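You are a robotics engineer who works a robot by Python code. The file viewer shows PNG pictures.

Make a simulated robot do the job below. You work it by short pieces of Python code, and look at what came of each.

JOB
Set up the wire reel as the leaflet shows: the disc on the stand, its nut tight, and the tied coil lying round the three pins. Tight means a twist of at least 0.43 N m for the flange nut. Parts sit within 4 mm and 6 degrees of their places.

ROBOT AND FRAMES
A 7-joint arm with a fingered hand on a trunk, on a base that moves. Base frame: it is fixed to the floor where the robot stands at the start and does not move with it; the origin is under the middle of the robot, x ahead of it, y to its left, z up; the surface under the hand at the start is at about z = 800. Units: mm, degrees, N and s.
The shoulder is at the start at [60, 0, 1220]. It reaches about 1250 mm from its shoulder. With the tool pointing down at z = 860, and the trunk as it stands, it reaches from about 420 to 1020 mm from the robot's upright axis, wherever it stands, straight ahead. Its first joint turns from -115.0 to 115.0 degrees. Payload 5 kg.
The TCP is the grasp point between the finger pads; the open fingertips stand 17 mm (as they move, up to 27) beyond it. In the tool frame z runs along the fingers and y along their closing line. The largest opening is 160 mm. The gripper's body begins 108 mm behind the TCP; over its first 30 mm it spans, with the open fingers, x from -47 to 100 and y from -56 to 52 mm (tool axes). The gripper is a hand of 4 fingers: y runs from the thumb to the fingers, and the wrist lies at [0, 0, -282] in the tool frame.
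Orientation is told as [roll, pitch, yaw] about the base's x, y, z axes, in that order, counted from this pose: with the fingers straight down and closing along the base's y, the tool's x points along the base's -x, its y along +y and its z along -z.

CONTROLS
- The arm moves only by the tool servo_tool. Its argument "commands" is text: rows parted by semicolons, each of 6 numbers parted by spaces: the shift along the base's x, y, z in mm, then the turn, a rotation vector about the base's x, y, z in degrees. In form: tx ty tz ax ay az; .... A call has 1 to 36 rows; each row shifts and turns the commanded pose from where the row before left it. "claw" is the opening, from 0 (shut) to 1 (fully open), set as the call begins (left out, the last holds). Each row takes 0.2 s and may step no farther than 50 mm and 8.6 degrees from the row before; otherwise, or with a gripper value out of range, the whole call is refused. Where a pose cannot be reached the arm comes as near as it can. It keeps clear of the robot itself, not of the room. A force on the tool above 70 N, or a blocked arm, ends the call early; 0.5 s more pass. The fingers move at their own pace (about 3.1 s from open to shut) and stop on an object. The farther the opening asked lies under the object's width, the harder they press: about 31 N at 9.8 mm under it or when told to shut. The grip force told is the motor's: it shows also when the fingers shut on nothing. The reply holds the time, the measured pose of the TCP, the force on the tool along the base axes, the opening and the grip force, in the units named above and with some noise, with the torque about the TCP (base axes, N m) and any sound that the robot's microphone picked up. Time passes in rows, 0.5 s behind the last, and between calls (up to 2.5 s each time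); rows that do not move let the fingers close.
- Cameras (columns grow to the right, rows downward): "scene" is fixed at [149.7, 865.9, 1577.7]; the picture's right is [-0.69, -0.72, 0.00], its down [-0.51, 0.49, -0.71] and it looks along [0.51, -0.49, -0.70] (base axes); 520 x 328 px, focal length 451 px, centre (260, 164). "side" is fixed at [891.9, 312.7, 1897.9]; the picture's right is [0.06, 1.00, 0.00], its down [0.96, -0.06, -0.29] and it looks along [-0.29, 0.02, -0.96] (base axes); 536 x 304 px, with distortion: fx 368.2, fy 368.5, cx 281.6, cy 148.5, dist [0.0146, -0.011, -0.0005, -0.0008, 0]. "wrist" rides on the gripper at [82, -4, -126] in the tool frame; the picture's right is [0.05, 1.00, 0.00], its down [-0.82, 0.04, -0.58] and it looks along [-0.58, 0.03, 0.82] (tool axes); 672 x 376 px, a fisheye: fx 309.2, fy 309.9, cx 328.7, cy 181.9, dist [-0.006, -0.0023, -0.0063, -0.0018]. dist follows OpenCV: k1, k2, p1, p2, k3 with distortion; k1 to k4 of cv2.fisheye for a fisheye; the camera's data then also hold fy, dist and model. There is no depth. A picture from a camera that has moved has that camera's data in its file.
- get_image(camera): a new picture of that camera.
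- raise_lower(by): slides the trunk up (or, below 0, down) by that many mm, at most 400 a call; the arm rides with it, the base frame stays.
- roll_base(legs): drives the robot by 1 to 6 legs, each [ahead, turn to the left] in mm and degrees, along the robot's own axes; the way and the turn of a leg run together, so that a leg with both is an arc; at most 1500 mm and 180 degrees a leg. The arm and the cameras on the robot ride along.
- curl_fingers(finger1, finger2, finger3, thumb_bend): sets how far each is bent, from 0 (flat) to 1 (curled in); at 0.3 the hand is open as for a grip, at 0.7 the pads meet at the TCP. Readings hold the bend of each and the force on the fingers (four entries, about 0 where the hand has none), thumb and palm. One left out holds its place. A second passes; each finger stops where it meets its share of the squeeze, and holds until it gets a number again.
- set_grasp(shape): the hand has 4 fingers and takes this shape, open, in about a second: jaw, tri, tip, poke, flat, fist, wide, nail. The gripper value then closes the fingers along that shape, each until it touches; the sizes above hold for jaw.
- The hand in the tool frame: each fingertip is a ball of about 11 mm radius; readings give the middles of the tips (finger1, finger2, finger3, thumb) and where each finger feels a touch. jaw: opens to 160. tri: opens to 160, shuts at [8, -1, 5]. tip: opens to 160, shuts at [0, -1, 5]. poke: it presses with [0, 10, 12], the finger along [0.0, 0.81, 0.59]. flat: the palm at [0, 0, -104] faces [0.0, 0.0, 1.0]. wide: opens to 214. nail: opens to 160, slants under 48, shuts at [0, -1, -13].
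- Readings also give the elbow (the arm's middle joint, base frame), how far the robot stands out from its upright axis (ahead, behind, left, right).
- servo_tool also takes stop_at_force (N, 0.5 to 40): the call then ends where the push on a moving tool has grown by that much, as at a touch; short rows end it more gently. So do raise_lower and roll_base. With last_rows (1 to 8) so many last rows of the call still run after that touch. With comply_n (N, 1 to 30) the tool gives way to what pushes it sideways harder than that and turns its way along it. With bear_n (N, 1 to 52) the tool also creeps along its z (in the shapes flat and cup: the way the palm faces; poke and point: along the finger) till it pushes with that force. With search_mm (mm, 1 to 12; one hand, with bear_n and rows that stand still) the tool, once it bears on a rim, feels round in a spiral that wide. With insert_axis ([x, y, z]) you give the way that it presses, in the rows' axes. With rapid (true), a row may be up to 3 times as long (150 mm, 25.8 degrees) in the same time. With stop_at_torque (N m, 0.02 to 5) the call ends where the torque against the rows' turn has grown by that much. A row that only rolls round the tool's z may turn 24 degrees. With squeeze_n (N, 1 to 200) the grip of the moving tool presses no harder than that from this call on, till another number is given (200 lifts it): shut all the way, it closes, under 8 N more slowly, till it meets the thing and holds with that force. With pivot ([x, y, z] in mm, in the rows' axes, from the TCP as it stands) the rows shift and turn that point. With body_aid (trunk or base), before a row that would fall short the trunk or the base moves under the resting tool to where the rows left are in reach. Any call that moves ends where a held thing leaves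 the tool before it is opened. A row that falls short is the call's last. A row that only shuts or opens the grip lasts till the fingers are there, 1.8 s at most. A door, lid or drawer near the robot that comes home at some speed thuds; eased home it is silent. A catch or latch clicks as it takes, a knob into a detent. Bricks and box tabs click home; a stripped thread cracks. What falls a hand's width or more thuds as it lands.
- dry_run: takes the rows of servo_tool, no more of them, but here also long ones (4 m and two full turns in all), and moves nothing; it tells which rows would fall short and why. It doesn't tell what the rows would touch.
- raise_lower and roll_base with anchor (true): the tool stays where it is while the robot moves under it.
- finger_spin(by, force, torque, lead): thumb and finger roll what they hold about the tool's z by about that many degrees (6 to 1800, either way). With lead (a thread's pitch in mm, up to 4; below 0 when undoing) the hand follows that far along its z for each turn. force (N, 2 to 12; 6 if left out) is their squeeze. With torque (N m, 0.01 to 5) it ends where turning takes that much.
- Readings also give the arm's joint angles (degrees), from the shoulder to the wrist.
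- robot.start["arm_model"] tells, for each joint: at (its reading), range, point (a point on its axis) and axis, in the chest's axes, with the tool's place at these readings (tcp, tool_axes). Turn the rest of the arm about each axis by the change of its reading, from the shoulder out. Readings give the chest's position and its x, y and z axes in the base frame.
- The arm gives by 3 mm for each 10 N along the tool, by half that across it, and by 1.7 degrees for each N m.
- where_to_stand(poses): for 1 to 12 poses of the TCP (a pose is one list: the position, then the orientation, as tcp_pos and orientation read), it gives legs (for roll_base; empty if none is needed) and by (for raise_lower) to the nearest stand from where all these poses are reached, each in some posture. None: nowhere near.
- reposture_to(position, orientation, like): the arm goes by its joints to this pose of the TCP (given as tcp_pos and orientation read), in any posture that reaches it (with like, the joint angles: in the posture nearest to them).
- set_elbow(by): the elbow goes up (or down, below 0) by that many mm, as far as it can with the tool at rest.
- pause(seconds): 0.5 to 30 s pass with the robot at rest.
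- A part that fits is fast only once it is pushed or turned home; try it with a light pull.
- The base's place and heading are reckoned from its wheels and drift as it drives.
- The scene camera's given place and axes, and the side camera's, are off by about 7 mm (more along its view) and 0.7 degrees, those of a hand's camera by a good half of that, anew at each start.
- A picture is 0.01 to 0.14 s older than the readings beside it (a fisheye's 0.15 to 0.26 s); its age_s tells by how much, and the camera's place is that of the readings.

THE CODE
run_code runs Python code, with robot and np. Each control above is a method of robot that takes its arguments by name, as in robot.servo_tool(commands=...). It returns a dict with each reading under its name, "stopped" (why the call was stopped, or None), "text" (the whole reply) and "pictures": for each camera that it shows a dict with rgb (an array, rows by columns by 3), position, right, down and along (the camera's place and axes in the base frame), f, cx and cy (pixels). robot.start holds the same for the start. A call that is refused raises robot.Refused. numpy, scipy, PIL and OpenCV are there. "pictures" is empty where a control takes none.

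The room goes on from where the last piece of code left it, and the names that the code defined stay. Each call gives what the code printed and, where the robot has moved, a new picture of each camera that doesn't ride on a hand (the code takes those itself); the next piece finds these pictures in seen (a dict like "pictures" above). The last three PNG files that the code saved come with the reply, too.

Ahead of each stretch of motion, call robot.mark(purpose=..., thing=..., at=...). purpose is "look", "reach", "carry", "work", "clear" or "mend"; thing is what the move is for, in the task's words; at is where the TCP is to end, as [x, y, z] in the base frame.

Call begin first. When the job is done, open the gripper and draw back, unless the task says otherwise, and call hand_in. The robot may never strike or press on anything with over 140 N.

Request:
begin()

```text
The code runs in /workdir/runs/start0.
time_s: 0.0
tcp_pos: [637.3, 49.0, 1082.6]
orientation: [0.0, 0.0, 0.0]
ft_force: [0.8, -0.6, -0.7]
ft_torque: [0.03, 0.0, 0.02]
finger_gap: 159.9
grasp_force: 0.0
shape: jaw
bend: [0.3, 0.3, 0.3, 0.3]
finger forces: [0.0, 0.0, 0.0, 0.0, 0.0, 0.1]
fingertips: [[30.1, 90.1, 6.5], [0.0, 90.6, 7.2], [-29.2, 90.0, 7.3], [0.0, -91.4, 3.5]]
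joint angles: [14.8, 23.7, 23.8, 114.0, -13.2, 44.9, -73.4]
elbow: [292.8, -45.5, 1659.2]
trunk travel left (down, up): [-575.0, 415.0]
robot x, y, heading: [2.4, 2.1, -0.1]
stands out: [701.0, 310.0, 350.0, 350.0]
chest position: [-0.1, -0.3, 1220.1]
chest axes: [[1.0, 0.0, -0.0001], [0.0, 1.0, -0.0001], [0.0001, 0.0001, 1.0]]
at 0 s; pictures: scene, side
```

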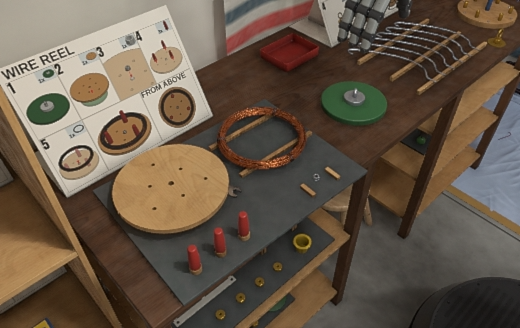

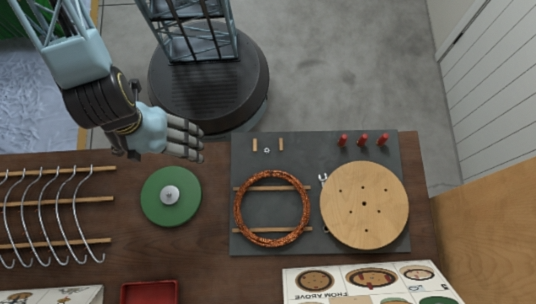

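```python
from PIL import Image
import cv2, json
print(robot.start.keys())
for k,v in robot.start.items():
    if k not in ('pictures','text'): print(k, v)
P0=robot.start['pictures']
for k,p in P0.items():
    print(k, {a:b for a,b in p.items() if a!='rgb'})
def up(img, box=None, s=4, name='a.png'):
    im=Image.fromarray(img)
    if box: im=im.crop(box)
    im=im.resize((int(im.width*s),int(im.height*s)),Image.BICUBIC)
    im.save(name)
up(P0['scene']['rgb'],(0,0,230,200),6,'leaf.png')
up(P0['scene']['rgb'],(90,60,400,310),4,'sc.png')
up(P0['side']['rgb'],(120,110,460,304),4,'si.png')
```

```text
dict_keys(['stopped', 'text', 'time_s', 'tcp_pos', 'orientation', 'ft_force', 'ft_torque', 'finger_gap', 'grasp_force', 'shape', 'bend', 'finger forces', 'fingertips', 'joint angles', 'elbow', 'trunk travel left (down, up)', 'robot x, y, heading', 'stands out', 'chest position', 'chest axes', 'pictures', 'arm_model'])
stopped None
time_s 0.0
tcp_pos [637.3, 49.0, 1082.6]
orientation [0.0, 0.0, 0.0]
ft_force [0.8, -0.6, -0.7]
ft_torque [0.03, 0.0, 0.02]
finger_gap 159.9
grasp_force 0.0
shape jaw
bend [0.3, 0.3, 0.3, 0.3]
finger forces [0.0, 0.0, 0.0, 0.0, 0.0, 0.1]
fingertips [[30.1, 90.1, 6.5], [0.0, 90.6, 7.2], [-29.2, 90.0, 7.3], [0.0, -91.4, 3.5]]
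joint angles [14.8, 23.7, 23.8, 114.0, -13.2, 44.9, -73.4]
elbow [292.8, -45.5, 1659.2]
trunk travel left (down, up) [-575.0, 415.0]
robot x, y, heading [2.4, 2.1, -0.1]
stands out [701.0, 310.0, 350.0, 350.0]
chest position [-0.1, -0.3, 1220.1]
chest axes [[1.0, 0.0, -0.0001], [0.0, 1.0, -0.0001], [0.0001, 0.0001, 1.0]]
arm_model {'at': [14.82, 23.66, 23.81, 113.98, -13.19, 44.94, -73.39], 'range': [[-112.0, 112.0], [-18.0, 155.0], [-147.0, 147.0], [2.0, 147.0], [-164.0, 164.0], [-115.0, 115.0], [-172.0, 172.0]], 'point': [[59.9, -0.1, -99.9], [59.9, -0.1, 0.1], [118.0, -15.5, 137.3], [293.0, -43.7, 441.5], [424.2, -14.8, 366.8], [636.3, 48.6, 145.1], [636.3, 48.7, 75.1]], 'axis': [[0.0001, 0.0001, -1.0], [0.2557, 0.9668, 0.0001], [0.3879, -0.1027, 0.916], [-0.1235, 0.979, 0.1621], [0.6769, 0.2026, -0.7076], [-0.2858, 0.9583, 0.0009], [0.0, 0.0009, -1.0]], 'slides': [False, False, False, False, False, False, False], 'tcp': [636.3, 48.9, -136.6], 'tool_axes': [[-1.0, 0.0, 0.0], [0.0, 1.0, 0.0009], [0.0, 0.0009, -1.0]]}
scene {'position': array([ 149.7,  865.9, 1577.7]), 'right': array([-0.6907, -0.7232,  0.    ]), 'down': array([-0.5087,  0.4858, -0.7108]), 'along': array([ 0.5141, -0.4909, -0.7034]), 'f': 450.6, 'cx': 260.0, 'cy': 164.0, 'age_s': 0.102}
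wrist {'position': array([ 554.7,   44.7, 1207.8]), 'right': array([-0.0521,  0.9987,  0.0012]), 'down': array([0.8153, 0.0418, 0.5776]), 'along': array([ 0.5767,  0.0311, -0.8163]), 'f': 309.2, 'cx': 328.7, 'cy': 181.9, 'fy': 309.9, 'dist': array([-0.006 , -0.0023, -0.0063, -0.0018]), 'model': 'fisheye', 'age_s': 0.24}
side {'position': array([ 891.9,  312.7, 1897.9]), 'right': array([0.0579, 0.9983, 0.    ]), 'down': array([ 0.9567, -0.0555, -0.2858]), 'along': array([-0.2854,  0.0165, -0.9583]), 'f': 368.2, 'cx': 281.6, 'cy': 148.5, 'fy': 368.5, 'dist': array([ 0.0146, -0.011 , -0.0005, -0.0008,  0.    ]), 'model': 'radial', 'age_s': 0.108}
at 0 s; pictures: leaf.png, sc.png, si.png
```

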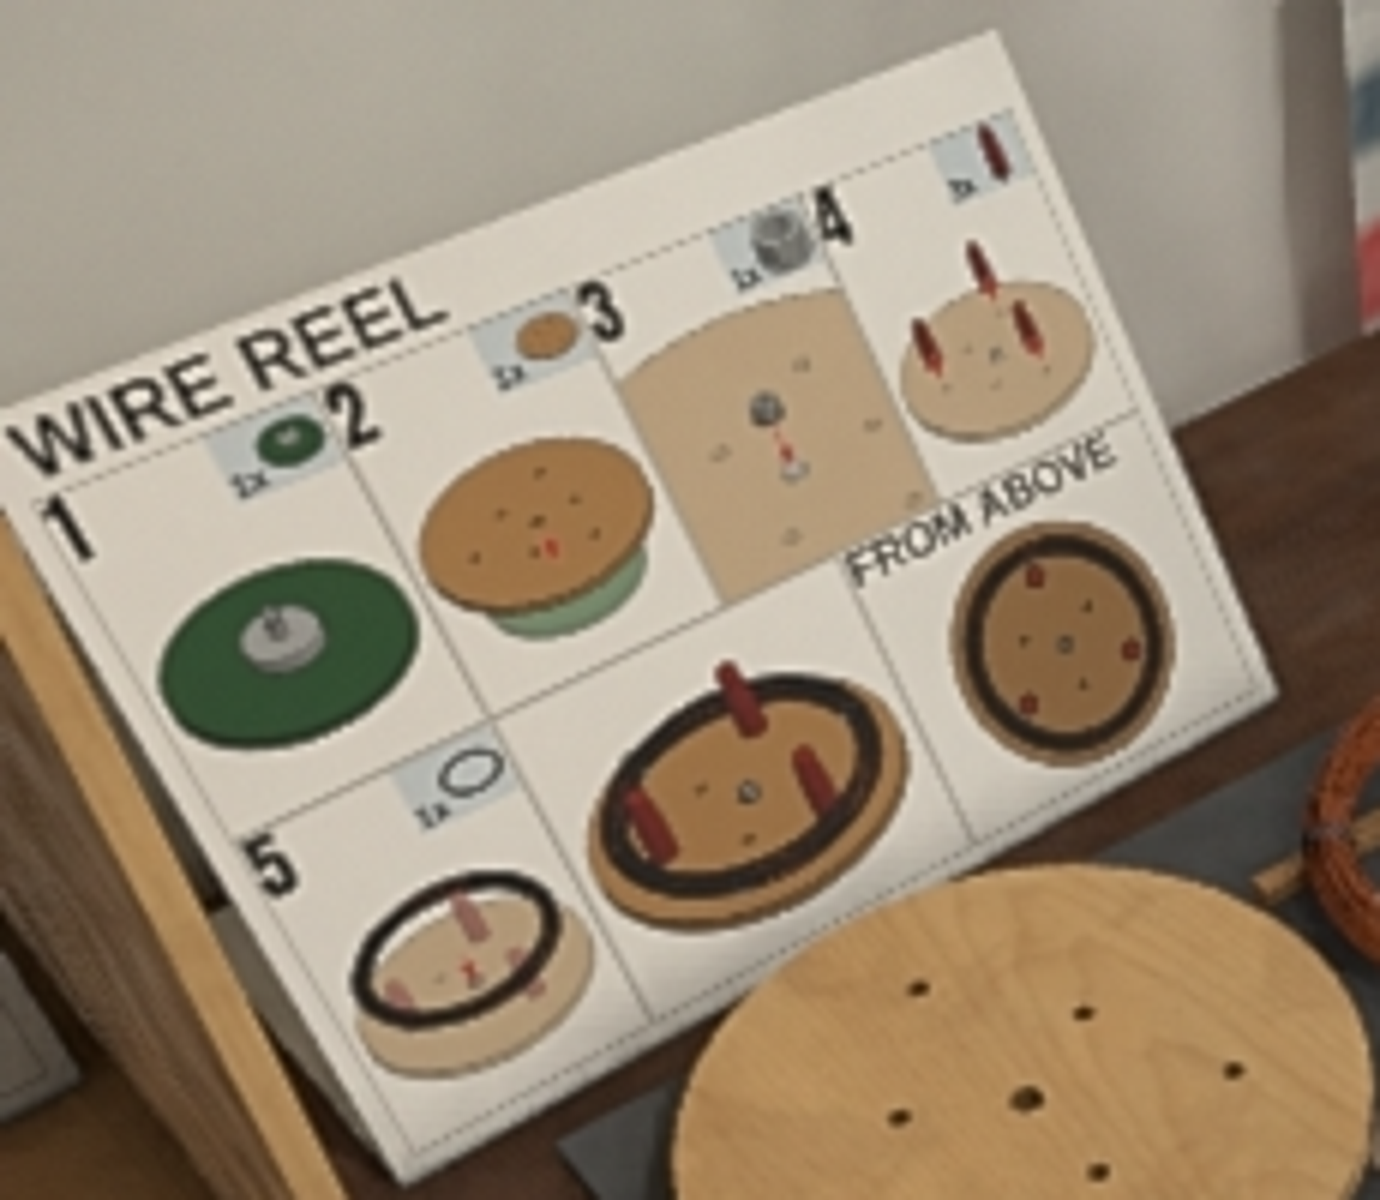

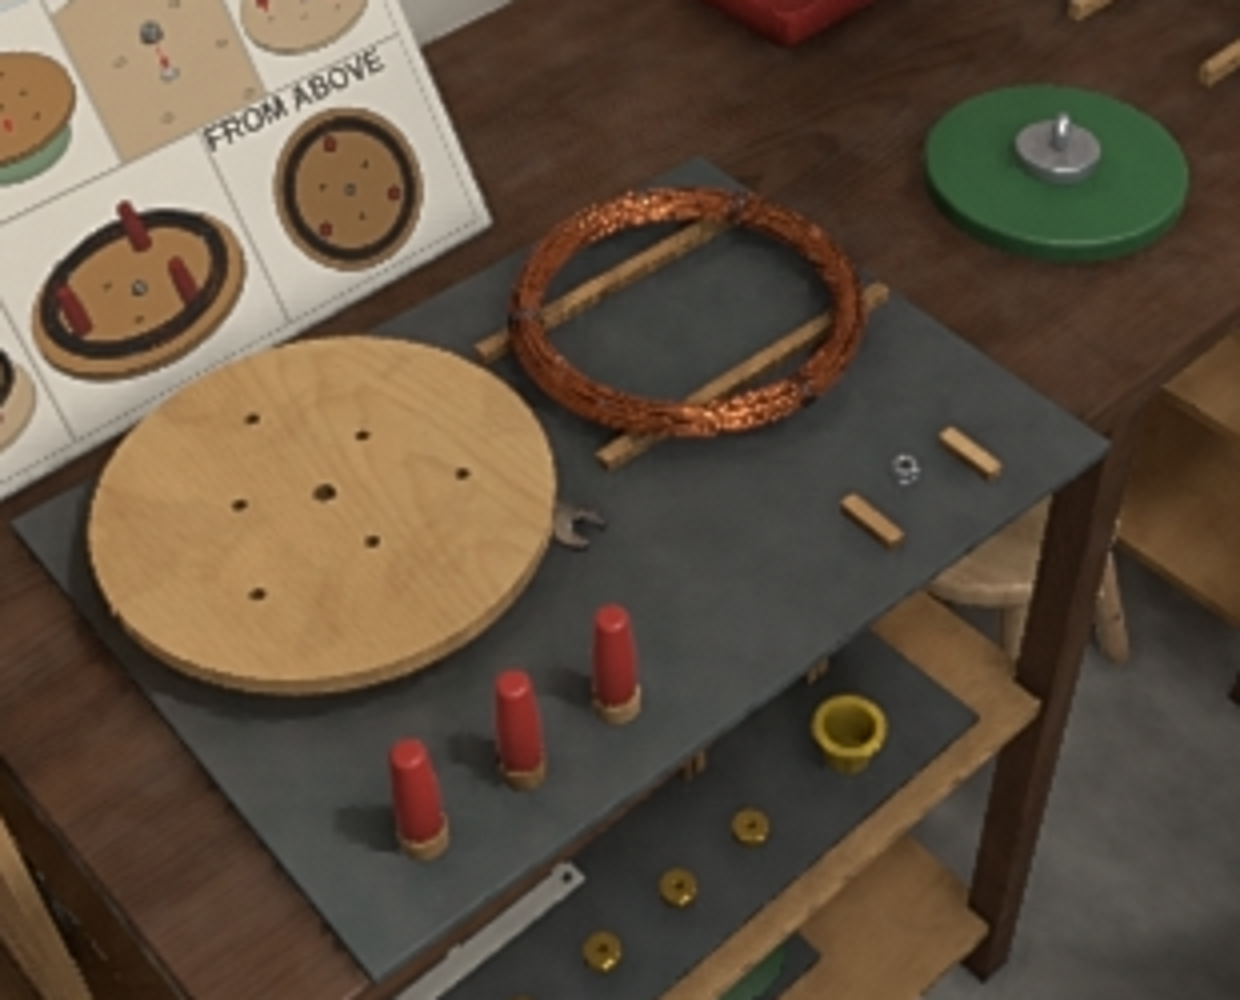

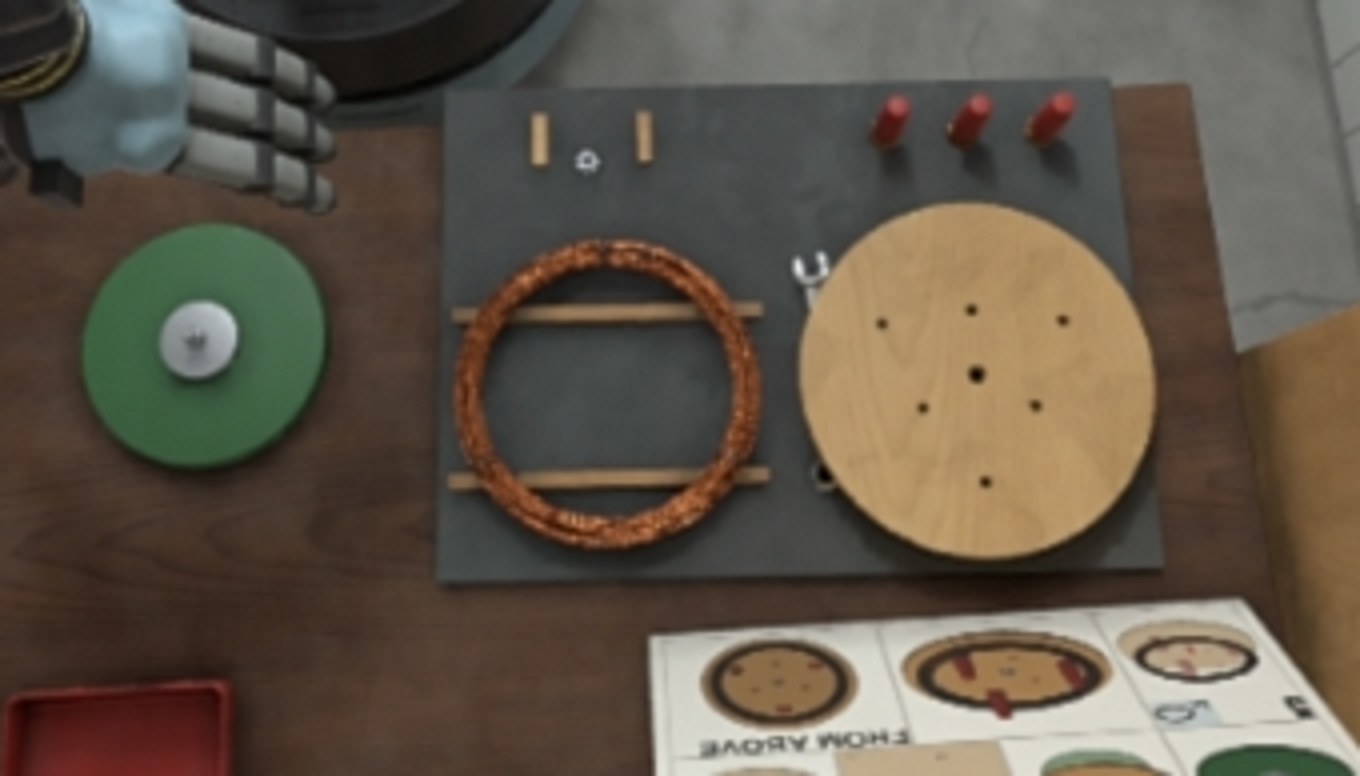

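```python
def grab(cam,n=1):
    ims=[]
    for i in range(n):
        r=robot.get_image(camera=cam)
        p=r['pictures'][cam] if 'pictures' in r else r
        ims.append(p['rgb'].astype(np.float32))
    p=dict(p); p['rgb']=np.clip(np.mean(ims,0),0,255).astype(np.uint8); p['frgb']=np.mean(ims,0)
    return p
r=robot.get_image(camera='wrist'); print(r.keys()); print(r['text'])
W0=grab('wrist',6); S0=grab('scene',8); D0=grab('side',8)
up(W0['rgb'],None,2,'w.png')
up(S0['rgb'],(90,90,350,300),5,'sc.png')
up(D0['rgb'],(130,120,430,280),5,'si.png')
```

```text
dict_keys(['stopped', 'text', 'taken', 'pictures'])
taken
at 0 s; pictures: w.png, sc.png, si.png
```

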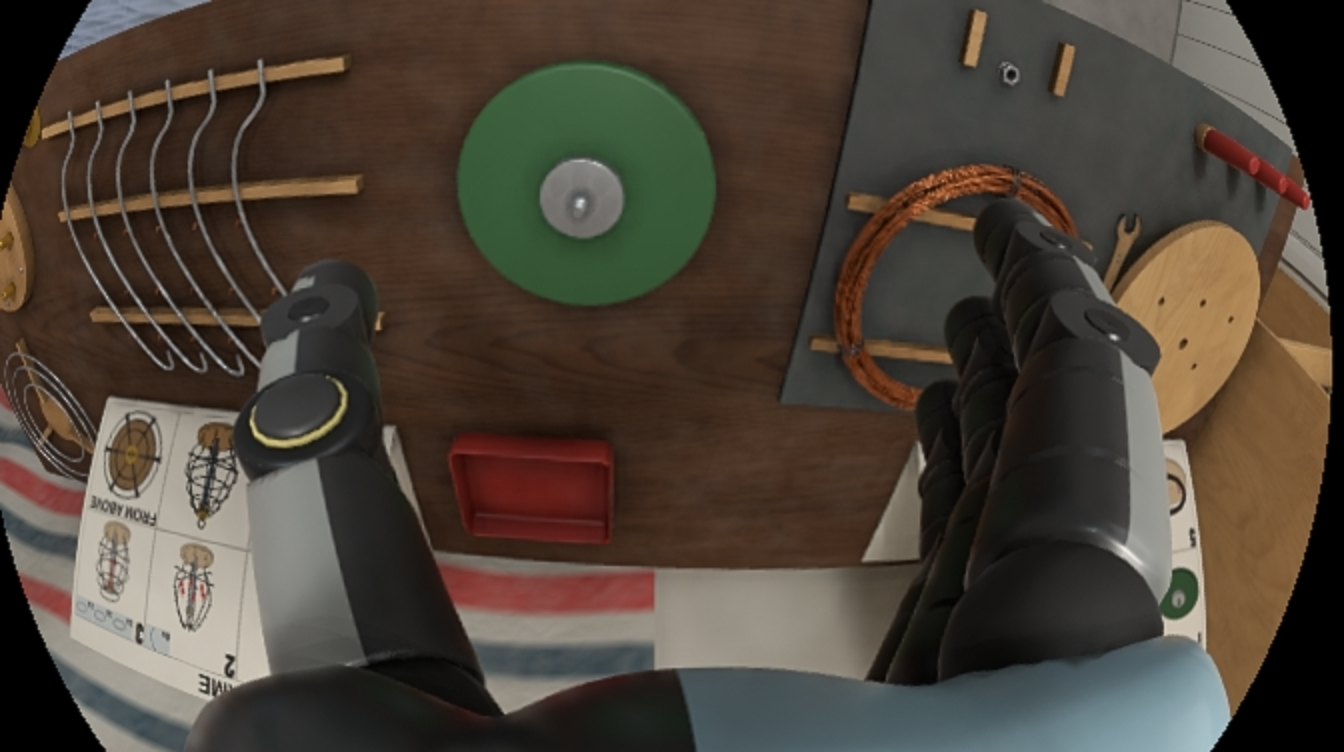

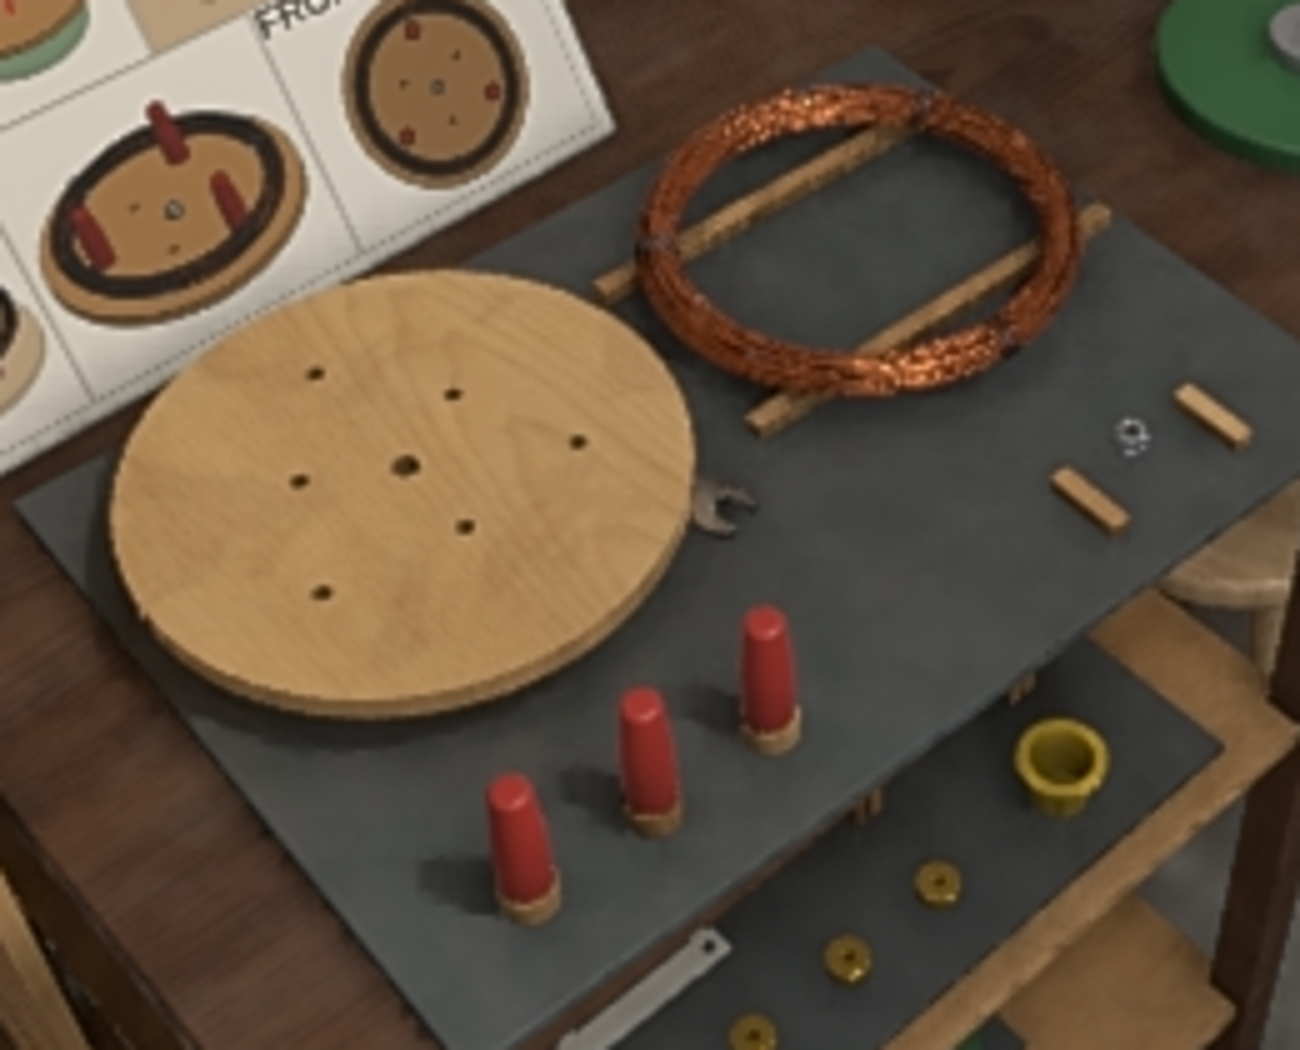

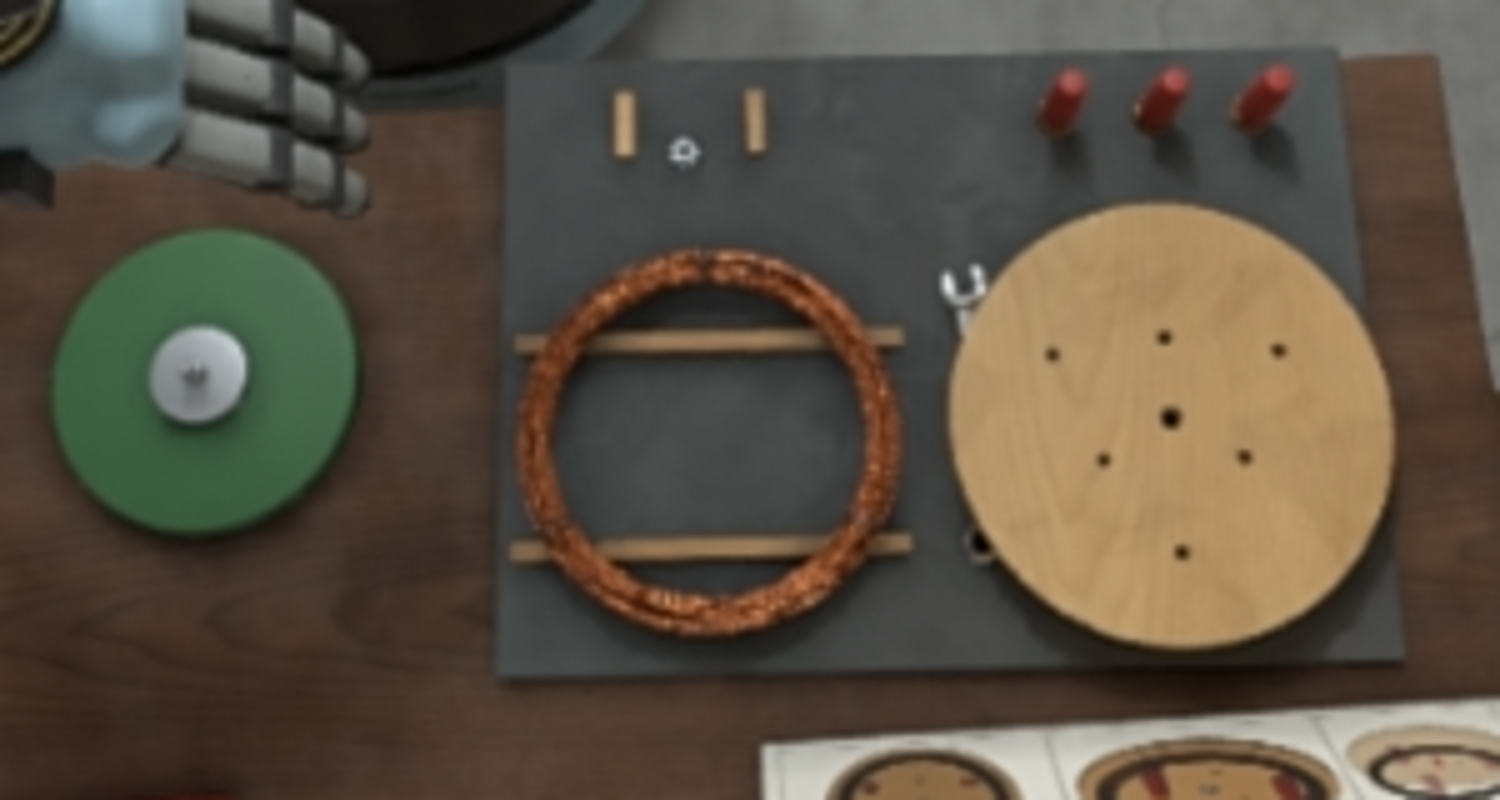

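```python
from scipy.spatial.transform import Rotation as Rot
from scipy.optimize import least_squares
def camR(p):
    R=np.array([p['right'],p['down'],p['along']],float)
    u,s,vt=np.linalg.svd(R); return u@vt
def proj(p,X):
    X=np.atleast_2d(np.array(X,float)); c=(X-p['position'])@camR(p).T
    fx=p['f']; fy=p.get('fy',fx); m=p.get('model')
    if m=='fisheye':
        r=np.hypot(c[:,0],c[:,1])+1e-12; th=np.arctan2(r,c[:,2]); k=p['dist']
        td=th*(1+k[0]*th**2+k[1]*th**4+k[2]*th**6+k[3]*th**8)
        x=c[:,0]/r*td; y=c[:,1]/r*td
    else:
        x=c[:,0]/c[:,2]; y=c[:,1]/c[:,2]
        if m=='radial':
            k1,k2,p1,p2,k3=p['dist']; r2=x*x+y*y; g=1+k1*r2+k2*r2**2+k3*r2**3
            x,y=x*g+2*p1*x*y+p2*(r2+2*x*x), y*g+p1*(r2+2*y*y)+2*p2*x*y
    return np.stack([fx*x+p['cx'],fy*y+p['cy']],1)
def ray(p,uv):
    uv=np.atleast_2d(np.array(uv,float)); fx=p['f']; fy=p.get('fy',fx); m=p.get('model')
    x=(uv[:,0]-p['cx'])/fx; y=(uv[:,1]-p['cy'])/fy
    if m=='fisheye':
        td=np.hypot(x,y)+1e-12; th=td.copy(); k=p['dist']
        for i in range(30): th=td/(1+k[0]*th**2+k[1]*th**4+k[2]*th**6+k[3]*th**8)
        d=np.stack([np.sin(th)*x/td,np.sin(th)*y/td,np.cos(th)],1)
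    else:
        if m=='radial':
            k1,k2,p1,p2,k3=p['dist']; x0,y0=x.copy(),y.copy()
            for i in range(20):
                r2=x*x+y*y; g=1+k1*r2+k2*r2**2+k3*r2**3
                x,y=(x0-2*p1*x*y-p2*(r2+2*x*x))/g,(y0-p1*(r2+2*y*y)-2*p2*x*y)/g
        d=np.stack([x,y,np.ones_like(x)],1); d/=np.linalg.norm(d,axis=1)[:,None]
    return d@camR(p)
def onz(p,uv,z):
    d=ray(p,uv); t=(z-p['position'][2])/d[:,2]; return p['position']+d*t[:,None]
def tri(obs):
    A=np.zeros((3,3)); b=np.zeros(3)
    for p,uv in obs:
        d=ray(p,uv)[0]; M=np.eye(3)-np.outer(d,d); w=1
        A+=M; b+=M@p['position']
    X=np.linalg.solve(A,b)
    return X,[np.round(proj(p,X)[0]-np.array(uv),1) for p,uv in obs]
def blob(p,uv,r=3,dark=True):
    g=p['frgb'].mean(2) if 'frgb' in p else p['rgb'].astype(float).mean(2)
    u,v=uv
    for it in range(3):
        ui,vi=int(round(u)),int(round(v))
        w=g[vi-r:vi+r+1,ui-r:ui+r+1]
        bg=np.median(np.concatenate([w[0],w[-1],w[:,0],w[:,-1]]))
        a=(bg-w) if dark else (w-bg); a=np.clip(a-0.2*a.max(),0,None)
        yy,xx=np.mgrid[vi-r:vi+r+1,ui-r:ui+r+1]
        u=(a*xx).sum()/a.sum(); v=(a*yy).sum()/a.sum()
    return np.array([u,v])
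def cv(pt,o,s): return np.array([pt[0]/s+o[0]-0.5,pt[1]/s+o[1]-0.5])
sc=lambda *pt: cv(pt,(90,90),5); si=lambda *pt: cv(pt,(130,120),5); wr=lambda *pt: cv(pt,(0,0),2)
np.set_printoptions(precision=2,suppress=True,linewidth=160)
H={'c':((405,466),(1171,418),(1183,343)),
 'o_far':((316,374),(1182,552),(1177,394)),
 'o_r':((578,442),(1052,355),(1161,301)),
 'o_l':((322,593),(1279,351),(1230,319)),
 'i_near':((465,527),(1164,338),(1202,302)),
 'i_r':((453,394),(1104,460),None),
 'i_l':((299,482),(1245,457),(1207,358))}
OB={}
for k,(a,b,c) in H.items():
    o={'scene':blob(S0,sc(*a)),'side':blob(D0,si(*b))}
    if c: o['wrist']=blob(W0,wr(*c),3)
    OB[k]=o
    print(k,o,tri([(S0,o['scene']),(D0,o['side'])]))
    if c: print('    ',tri([(S0,o['scene']),(D0,o['side']),(W0,o['wrist'])]))
up(W0['rgb'],(400,0,672,230),5,'w.png')
up(W0['rgb'],(220,20,370,160),8,'w2.png')
up(S0['rgb'],(300,60,410,140),10,'sc.png')
```

```text
c {'scene': array([170.86, 182.75]), 'side': array([363.68, 203.18]), 'wrist': array([591.3 , 171.24])} (array([757.72, 549.66, 869.89]), [array([-0.1,  0. ]), array([-0.1, -0. ])])
     (array([759.02, 547.55, 858.11]), [array([1.1, 2.9]), array([-1.6,  1.1]), array([2.3, 2.9])])
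o_far {'scene': array([152.63, 164.34]), 'side': array([365.93, 230.05]), 'wrist': array([584.15, 195.82])} (array([830.93, 546.55, 870.86]), [array([-0.1,  0. ]), array([-0.1, -0. ])])
     (array([823.05, 548.89, 865.06]), [array([1.4, 4.2]), array([-0.1, -2.9]), array([-2.1,  7.8])])
o_r {'scene': array([205.13, 177.98]), 'side': array([340.05, 190.49]), 'wrist': array([580.32, 150.17])} (array([718.31, 487.58, 869.57]), [array([-0.1,  0. ]), array([-0.1, -0. ])])
     (array([719.24, 484.84, 858.81]), [array([1. , 2.5]), array([-1.6,  1. ]), array([2.5, 2.7])])
o_l {'scene': array([154.01, 208.14]), 'side': array([385.25, 189.67]), 'wrist': array([614.95, 159.21])} (array([723.59, 615.4 , 869.56]), [array([ 0.1, -0. ]), array([0.1, 0. ])])
     (array([725.47, 613.72, 857.38]), [array([1.3, 2.8]), array([-1.6,  1.5]), array([2.4, 2.3])])
i_near {'scene': array([182.67, 194.9 ]), 'side': array([362.39, 187.06]), 'wrist': array([601.  , 151.12])} (array([712.39, 551.85, 869.54]), [array([ 0., -0.]), array([0., 0.])])
     (array([713.84, 549.57, 858.19]), [array([1.2, 2.6]), array([-1.5,  1.3]), array([2.5, 2.4])])
i_r {'scene': array([180.14, 168.43]), 'side': array([350.23, 211.54])} (array([778.62, 509.56, 870.31]), [array([-0.1,  0. ]), array([-0.1, -0. ])])
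i_l {'scene': array([149.47, 185.82]), 'side': array([378.43, 210.92]), 'wrist': array([602.61, 177.41])} (array([781.48, 587.86, 870.21]), [array([-0.,  0.]), array([-0., -0.])])
     (array([776.47, 588.62, 861.92]), [array([1.7, 4.1]), array([-0.7, -1.5]), array([-0.4,  6.4])])
at 0 s; pictures: w.png, w2.png, sc.png
```

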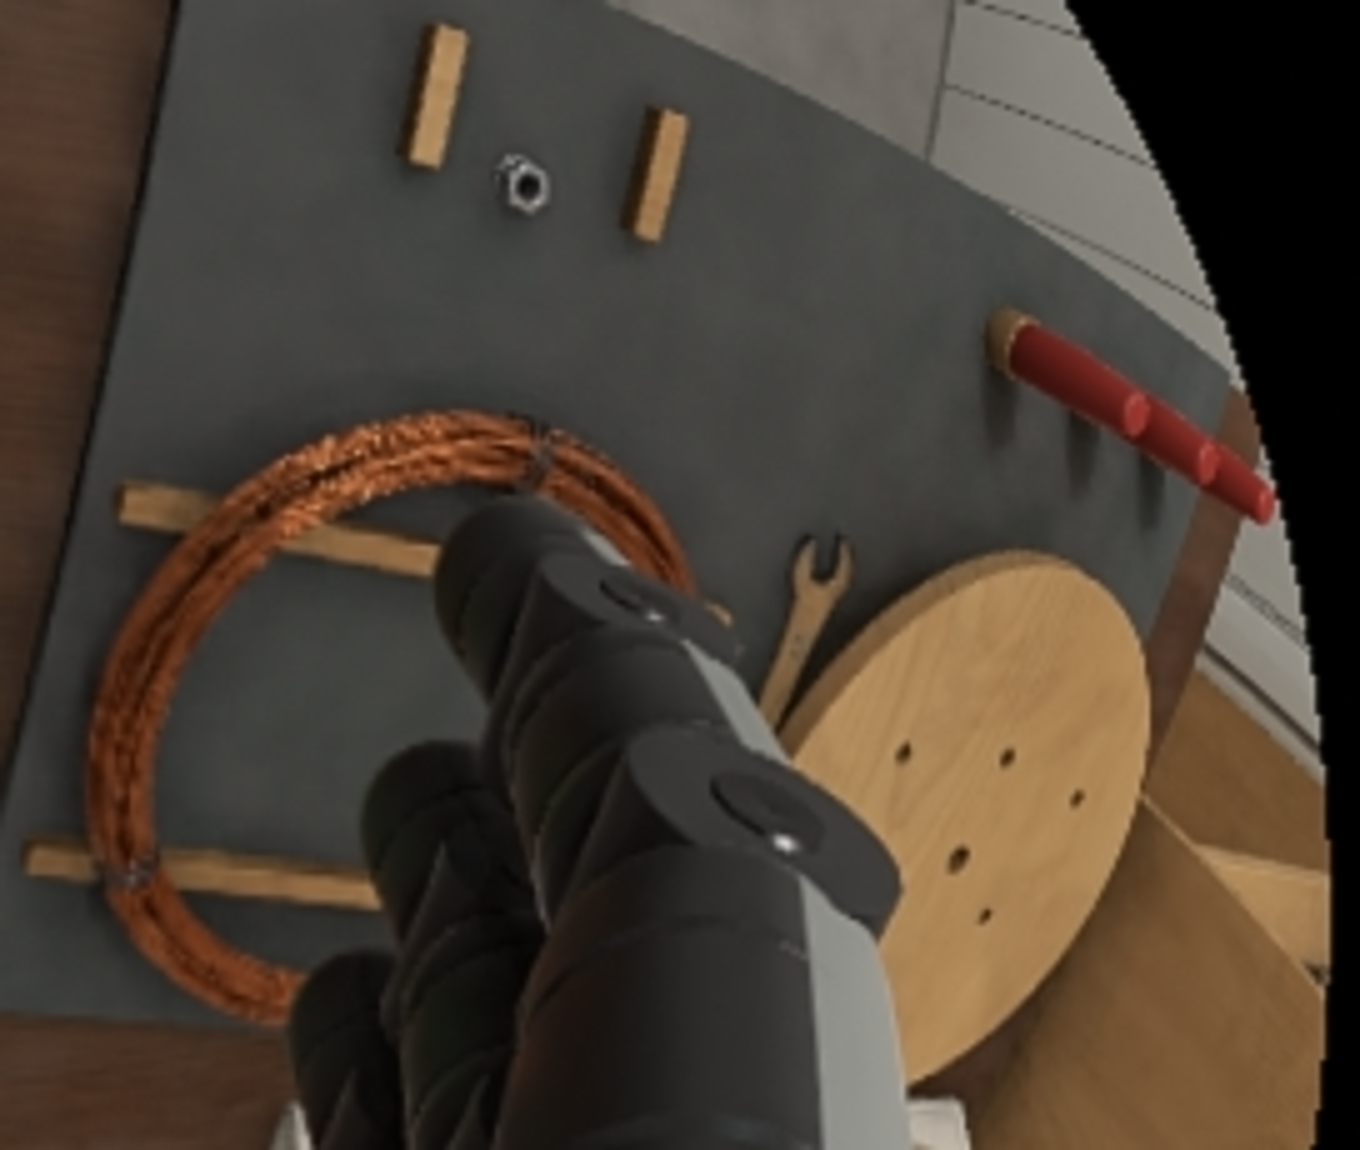

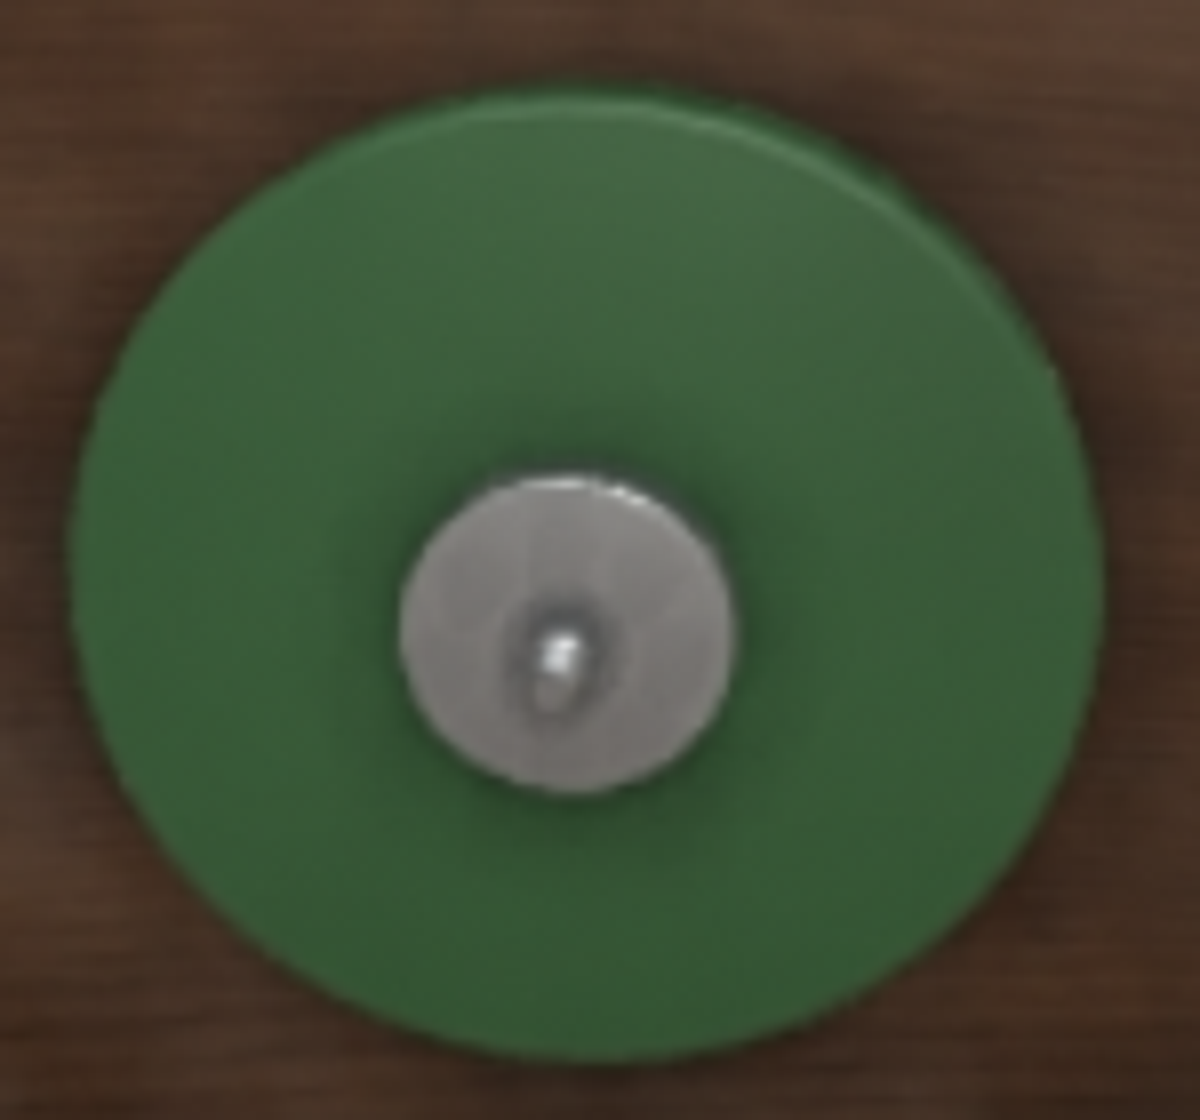

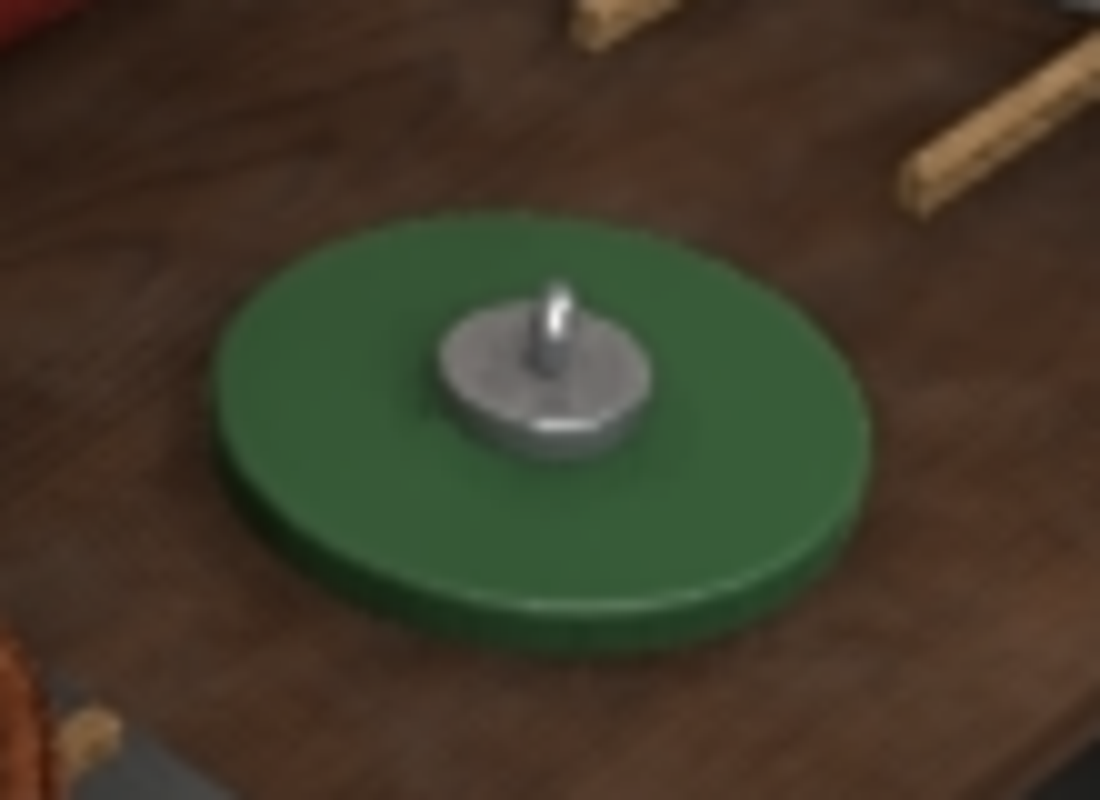

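```python
w5=lambda *pt: cv(pt,(400,0),5); w8=lambda *pt: cv(pt,(220,20),8); s10=lambda *pt: cv(pt,(300,60),10); s4=lambda *pt: cv(pt,(90,60),4)
OB['o_far'].pop('wrist',None); OB['i_l']['wrist']=blob(W0,w5(985,915),3)
OB['pinL']={'scene':sc(511,791),'side':si(1281,76),'wrist':w5(1265,503)}
OB['pinM']={'scene':sc(643,704),'side':si(1176,78),'wrist':w5(1206,464)}
OB['pinR']={'scene':sc(765,622),'side':si(1072,82),'wrist':w5(1135,412)}
OB['nut']={'scene':sc(1131,431),'side':si(684,150),'wrist':w5(528,187)}
OB['stud']={'scene':s10(558,289),'wrist':w8(549,690)}
OB['flange']={'scene':s10(546,364),'side':si(199,374),'wrist':w8(567,636)}
OB['mFL']={'scene':sc(15,502),'side':si(1405,660)}
OB['mFR']={'scene':sc(873,46),'side':si(497,680),'wrist':wr(782,402)}
OB['mNR']={'scene':s4(1111,443),'side':si(507,62)}
OB['mNL']={'scene':s4(375,979),'side':si(1338,47),'wrist':w5(1233,378)}
OB['bR']={'scene':sc(1212,410),'side':si(625,123),'wrist':w5(440,97)}
OB['bL']={'scene':sc(1091,494),'side':si(756,120),'wrist':w5(662,175)}
groups={'disc':['c','o_far','o_r','o_l','i_near','i_r','i_l'],'pin':['pinL','pinM','pinR'],'mat':['mFL','mFR','mNR','mNL'],'b':['bR','bL']}
def pert(p,d):
    q=dict(p); R=camR(p); Rn=R@Rot.from_rotvec(np.radians(d[3:])).as_matrix().T
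    q['position']=p['position']+d[:3]@R; q['right'],q['down'],q['along']=Rn; return q
C0={'scene':S0,'side':D0,'wrist':W0}
keys=list(OB)
X0=np.array([tri([(C0[c],uv) for c,uv in OB[k].items()])[0] for k in keys])
def res(v):
    cs={c:pert(C0[c],v[6*i:6*i+6]) for i,c in enumerate(C0)}
    X=v[18:].reshape(-1,3); r=[]
    for k,x in zip(keys,X):
        for c,uv in OB[k].items(): r+=list((proj(cs[c],x)[0]-uv)/(0.15 if k in groups['disc'] else 0.4))
    r+=list(v[:6]/[5,5,9,.5,.5,.5])+list(v[6:12]/[5,5,9,.5,.5,.5])+list(v[12:18]/[3,3,4,.3,.3,.3])
    for g in groups.values():
        z=np.array([X[keys.index(k)][2] for k in g]); r+=list((z-z.mean())/0.3)
    a=X[keys.index('stud')]-X[keys.index('flange')]; r+=list(a[:2]/0.3)
    return np.array(r)
s=least_squares(res,np.r_[np.zeros(18),X0.ravel()],loss='soft_l1')
print(s.cost, s.x[:18].reshape(3,6))
CA={c:pert(C0[c],s.x[6*i:6*i+6]) for i,c in enumerate(C0)}
XX=dict(zip(keys,s.x[18:].reshape(-1,3)))
for k in keys: print(k,XX[k],[ (proj(CA[c],XX[k])[0]-uv).round(1) for c,uv in OB[k].items()])
```

```text
12.268048694768675 [[-0.31  5.14  5.32  0.73  0.29  0.2 ]
 [ 4.58  0.63  6.4  -0.18 -0.42 -0.54]
 [-2.02  1.29 -3.51 -0.11 -0.28 -0.01]]
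c [764.21 556.35 844.95] [array([-0.,  0.]), array([-0. , -0.1]), array([-0.1,  0.1])]
o_far [838.98 552.99 844.95] [array([0., 0.]), array([0., 0.])]
o_r [723.94 493.55 844.92] [array([-0., -0.]), array([-0., -0.]), array([-0., -0.])]
o_l [730.25 622.92 844.89] [array([0., 0.]), array([ 0., -0.]), array([0. , 0.1])]
i_near [718.45 558.62 844.99] [array([-0., -0.]), array([ 0., -0.]), array([-0., -0.])]
i_r [785.42 515.65 844.94] [array([ 0., -0.]), array([0.1, 0. ])]
i_l [789.01 594.91 844.92] [array([ 0., -0.]), array([-0.,  0.]), array([ 0., -0.])]
pinL [577.87 636.98 878.01] [array([0.2, 0.3]), array([-0.2,  0.5]), array([0.4, 0.1])]
pinM [575.56 576.94 878.  ] [array([-0.1, -0.1]), array([0. , 0.7]), array([ 0.2, -0.5])]
pinR [572.3  517.34 878.  ] [array([ 0.2, -0. ]), array([0.2, 0.2]), array([0., 0.])]
nut [578.68 288.88 812.94] [array([-0., -0.]), array([0. , 0.1]), array([ 0., -0.])]
stud [698.09  -1.03 849.45] [array([ 0., -0.]), array([0.1, 0. ])]
flange [698.09  -1.01 824.57] [array([-0.1, -0. ]), array([-0.4,  0. ]), array([ 0. , -0.1])]
mFL [904.22 680.12 804.05] [array([-0.1, -0. ]), array([-0.1, -0. ])]
mFR [878.77 165.45 804.  ] [array([-0.1, -0. ]), array([-0. , -0.7]), array([-0. ,  0.2])]
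mNR [511.5  181.65 804.05] [array([-0.,  0.]), array([-0., -0.])]
mNL [537.41 698.99 804.1 ] [array([-0.4, -0.1]), array([-0.1,  0.1]), array([-0.1, -0.8])]
bR [559.87 253.94 815.8 ] [array([ 0.1, -0. ]), array([0., 0.]), array([0., 0.])]
bL [563.41 333.2  815.82] [array([0. , 0.1]), array([-0.2,  0. ]), array([0., 0.])]
at 0 s; pictures: none, as the robot has not moved
```

```python
def ortho(p,z,xr,yr,s=4,name=None,grid=20):
    xs=np.arange(xr[0],xr[1],1/s); ys=np.arange(yr[0],yr[1],1/s)
    XX_,YY_=np.meshgrid(xs,ys,indexing='ij')
    uv=proj(p,np.stack([XX_.ravel(),YY_.ravel(),np.full(XX_.size,z)],1)).astype(np.float32)
    im=cv2.remap(p['rgb'],uv[:,0].reshape(XX_.shape),uv[:,1].reshape(XX_.shape),cv2.INTER_CUBIC)
    im=np.ascontiguousarray(im)
    if grid:
        ov=im.copy()
        for x in np.arange(np.ceil(xr[0]/grid)*grid,xr[1],grid):
            r=int((x-xr[0])*s); cv2.line(ov,(0,r),(im.shape[1],r),(255,255,255),1); cv2.putText(im,str(int(x)),(2,r-2),0,0.4,(255,255,0),1);cv2.putText(ov,str(int(x)),(2,r-2),0,0.4,(255,255,0),1)
        for y in np.arange(np.ceil(yr[0]/grid)*grid,yr[1],grid):
            c=int((y-yr[0])*s); cv2.line(ov,(c,0),(c,im.shape[0]),(255,255,255),1); cv2.putText(im,str(int(y)),(c+2,12),0,0.4,(255,255,0),1);cv2.putText(ov,str(int(y)),(c+2,12),0,0.4,(255,255,0),1)
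        im=cv2.addWeighted(im,0.75,ov,0.25,0)
    if name: Image.fromarray(im).save(name)
    return im
a=ortho(CA['side'],845,(620,910),(410,710),2.5); b=ortho(CA['scene'],845,(620,910),(410,710),2.5)
Image.fromarray(np.hstack([a,b])).save('a.png')
a=ortho(CA['side'],824,(630,880),(160,430),2.5); b=ortho(CA['scene'],824,(630,880),(160,430),2.5)
Image.fromarray(np.hstack([a,b])).save('b.png')
a=ortho(CA['wrist'],812,(600,800),(-100,100),3.5); b=ortho(CA['scene'],812,(600,800),(-100,100),3.5)
Image.fromarray(np.hstack([a,b])).save('c.png')
```

```text
at 0 s; pictures: a.png, b.png, c.png
```

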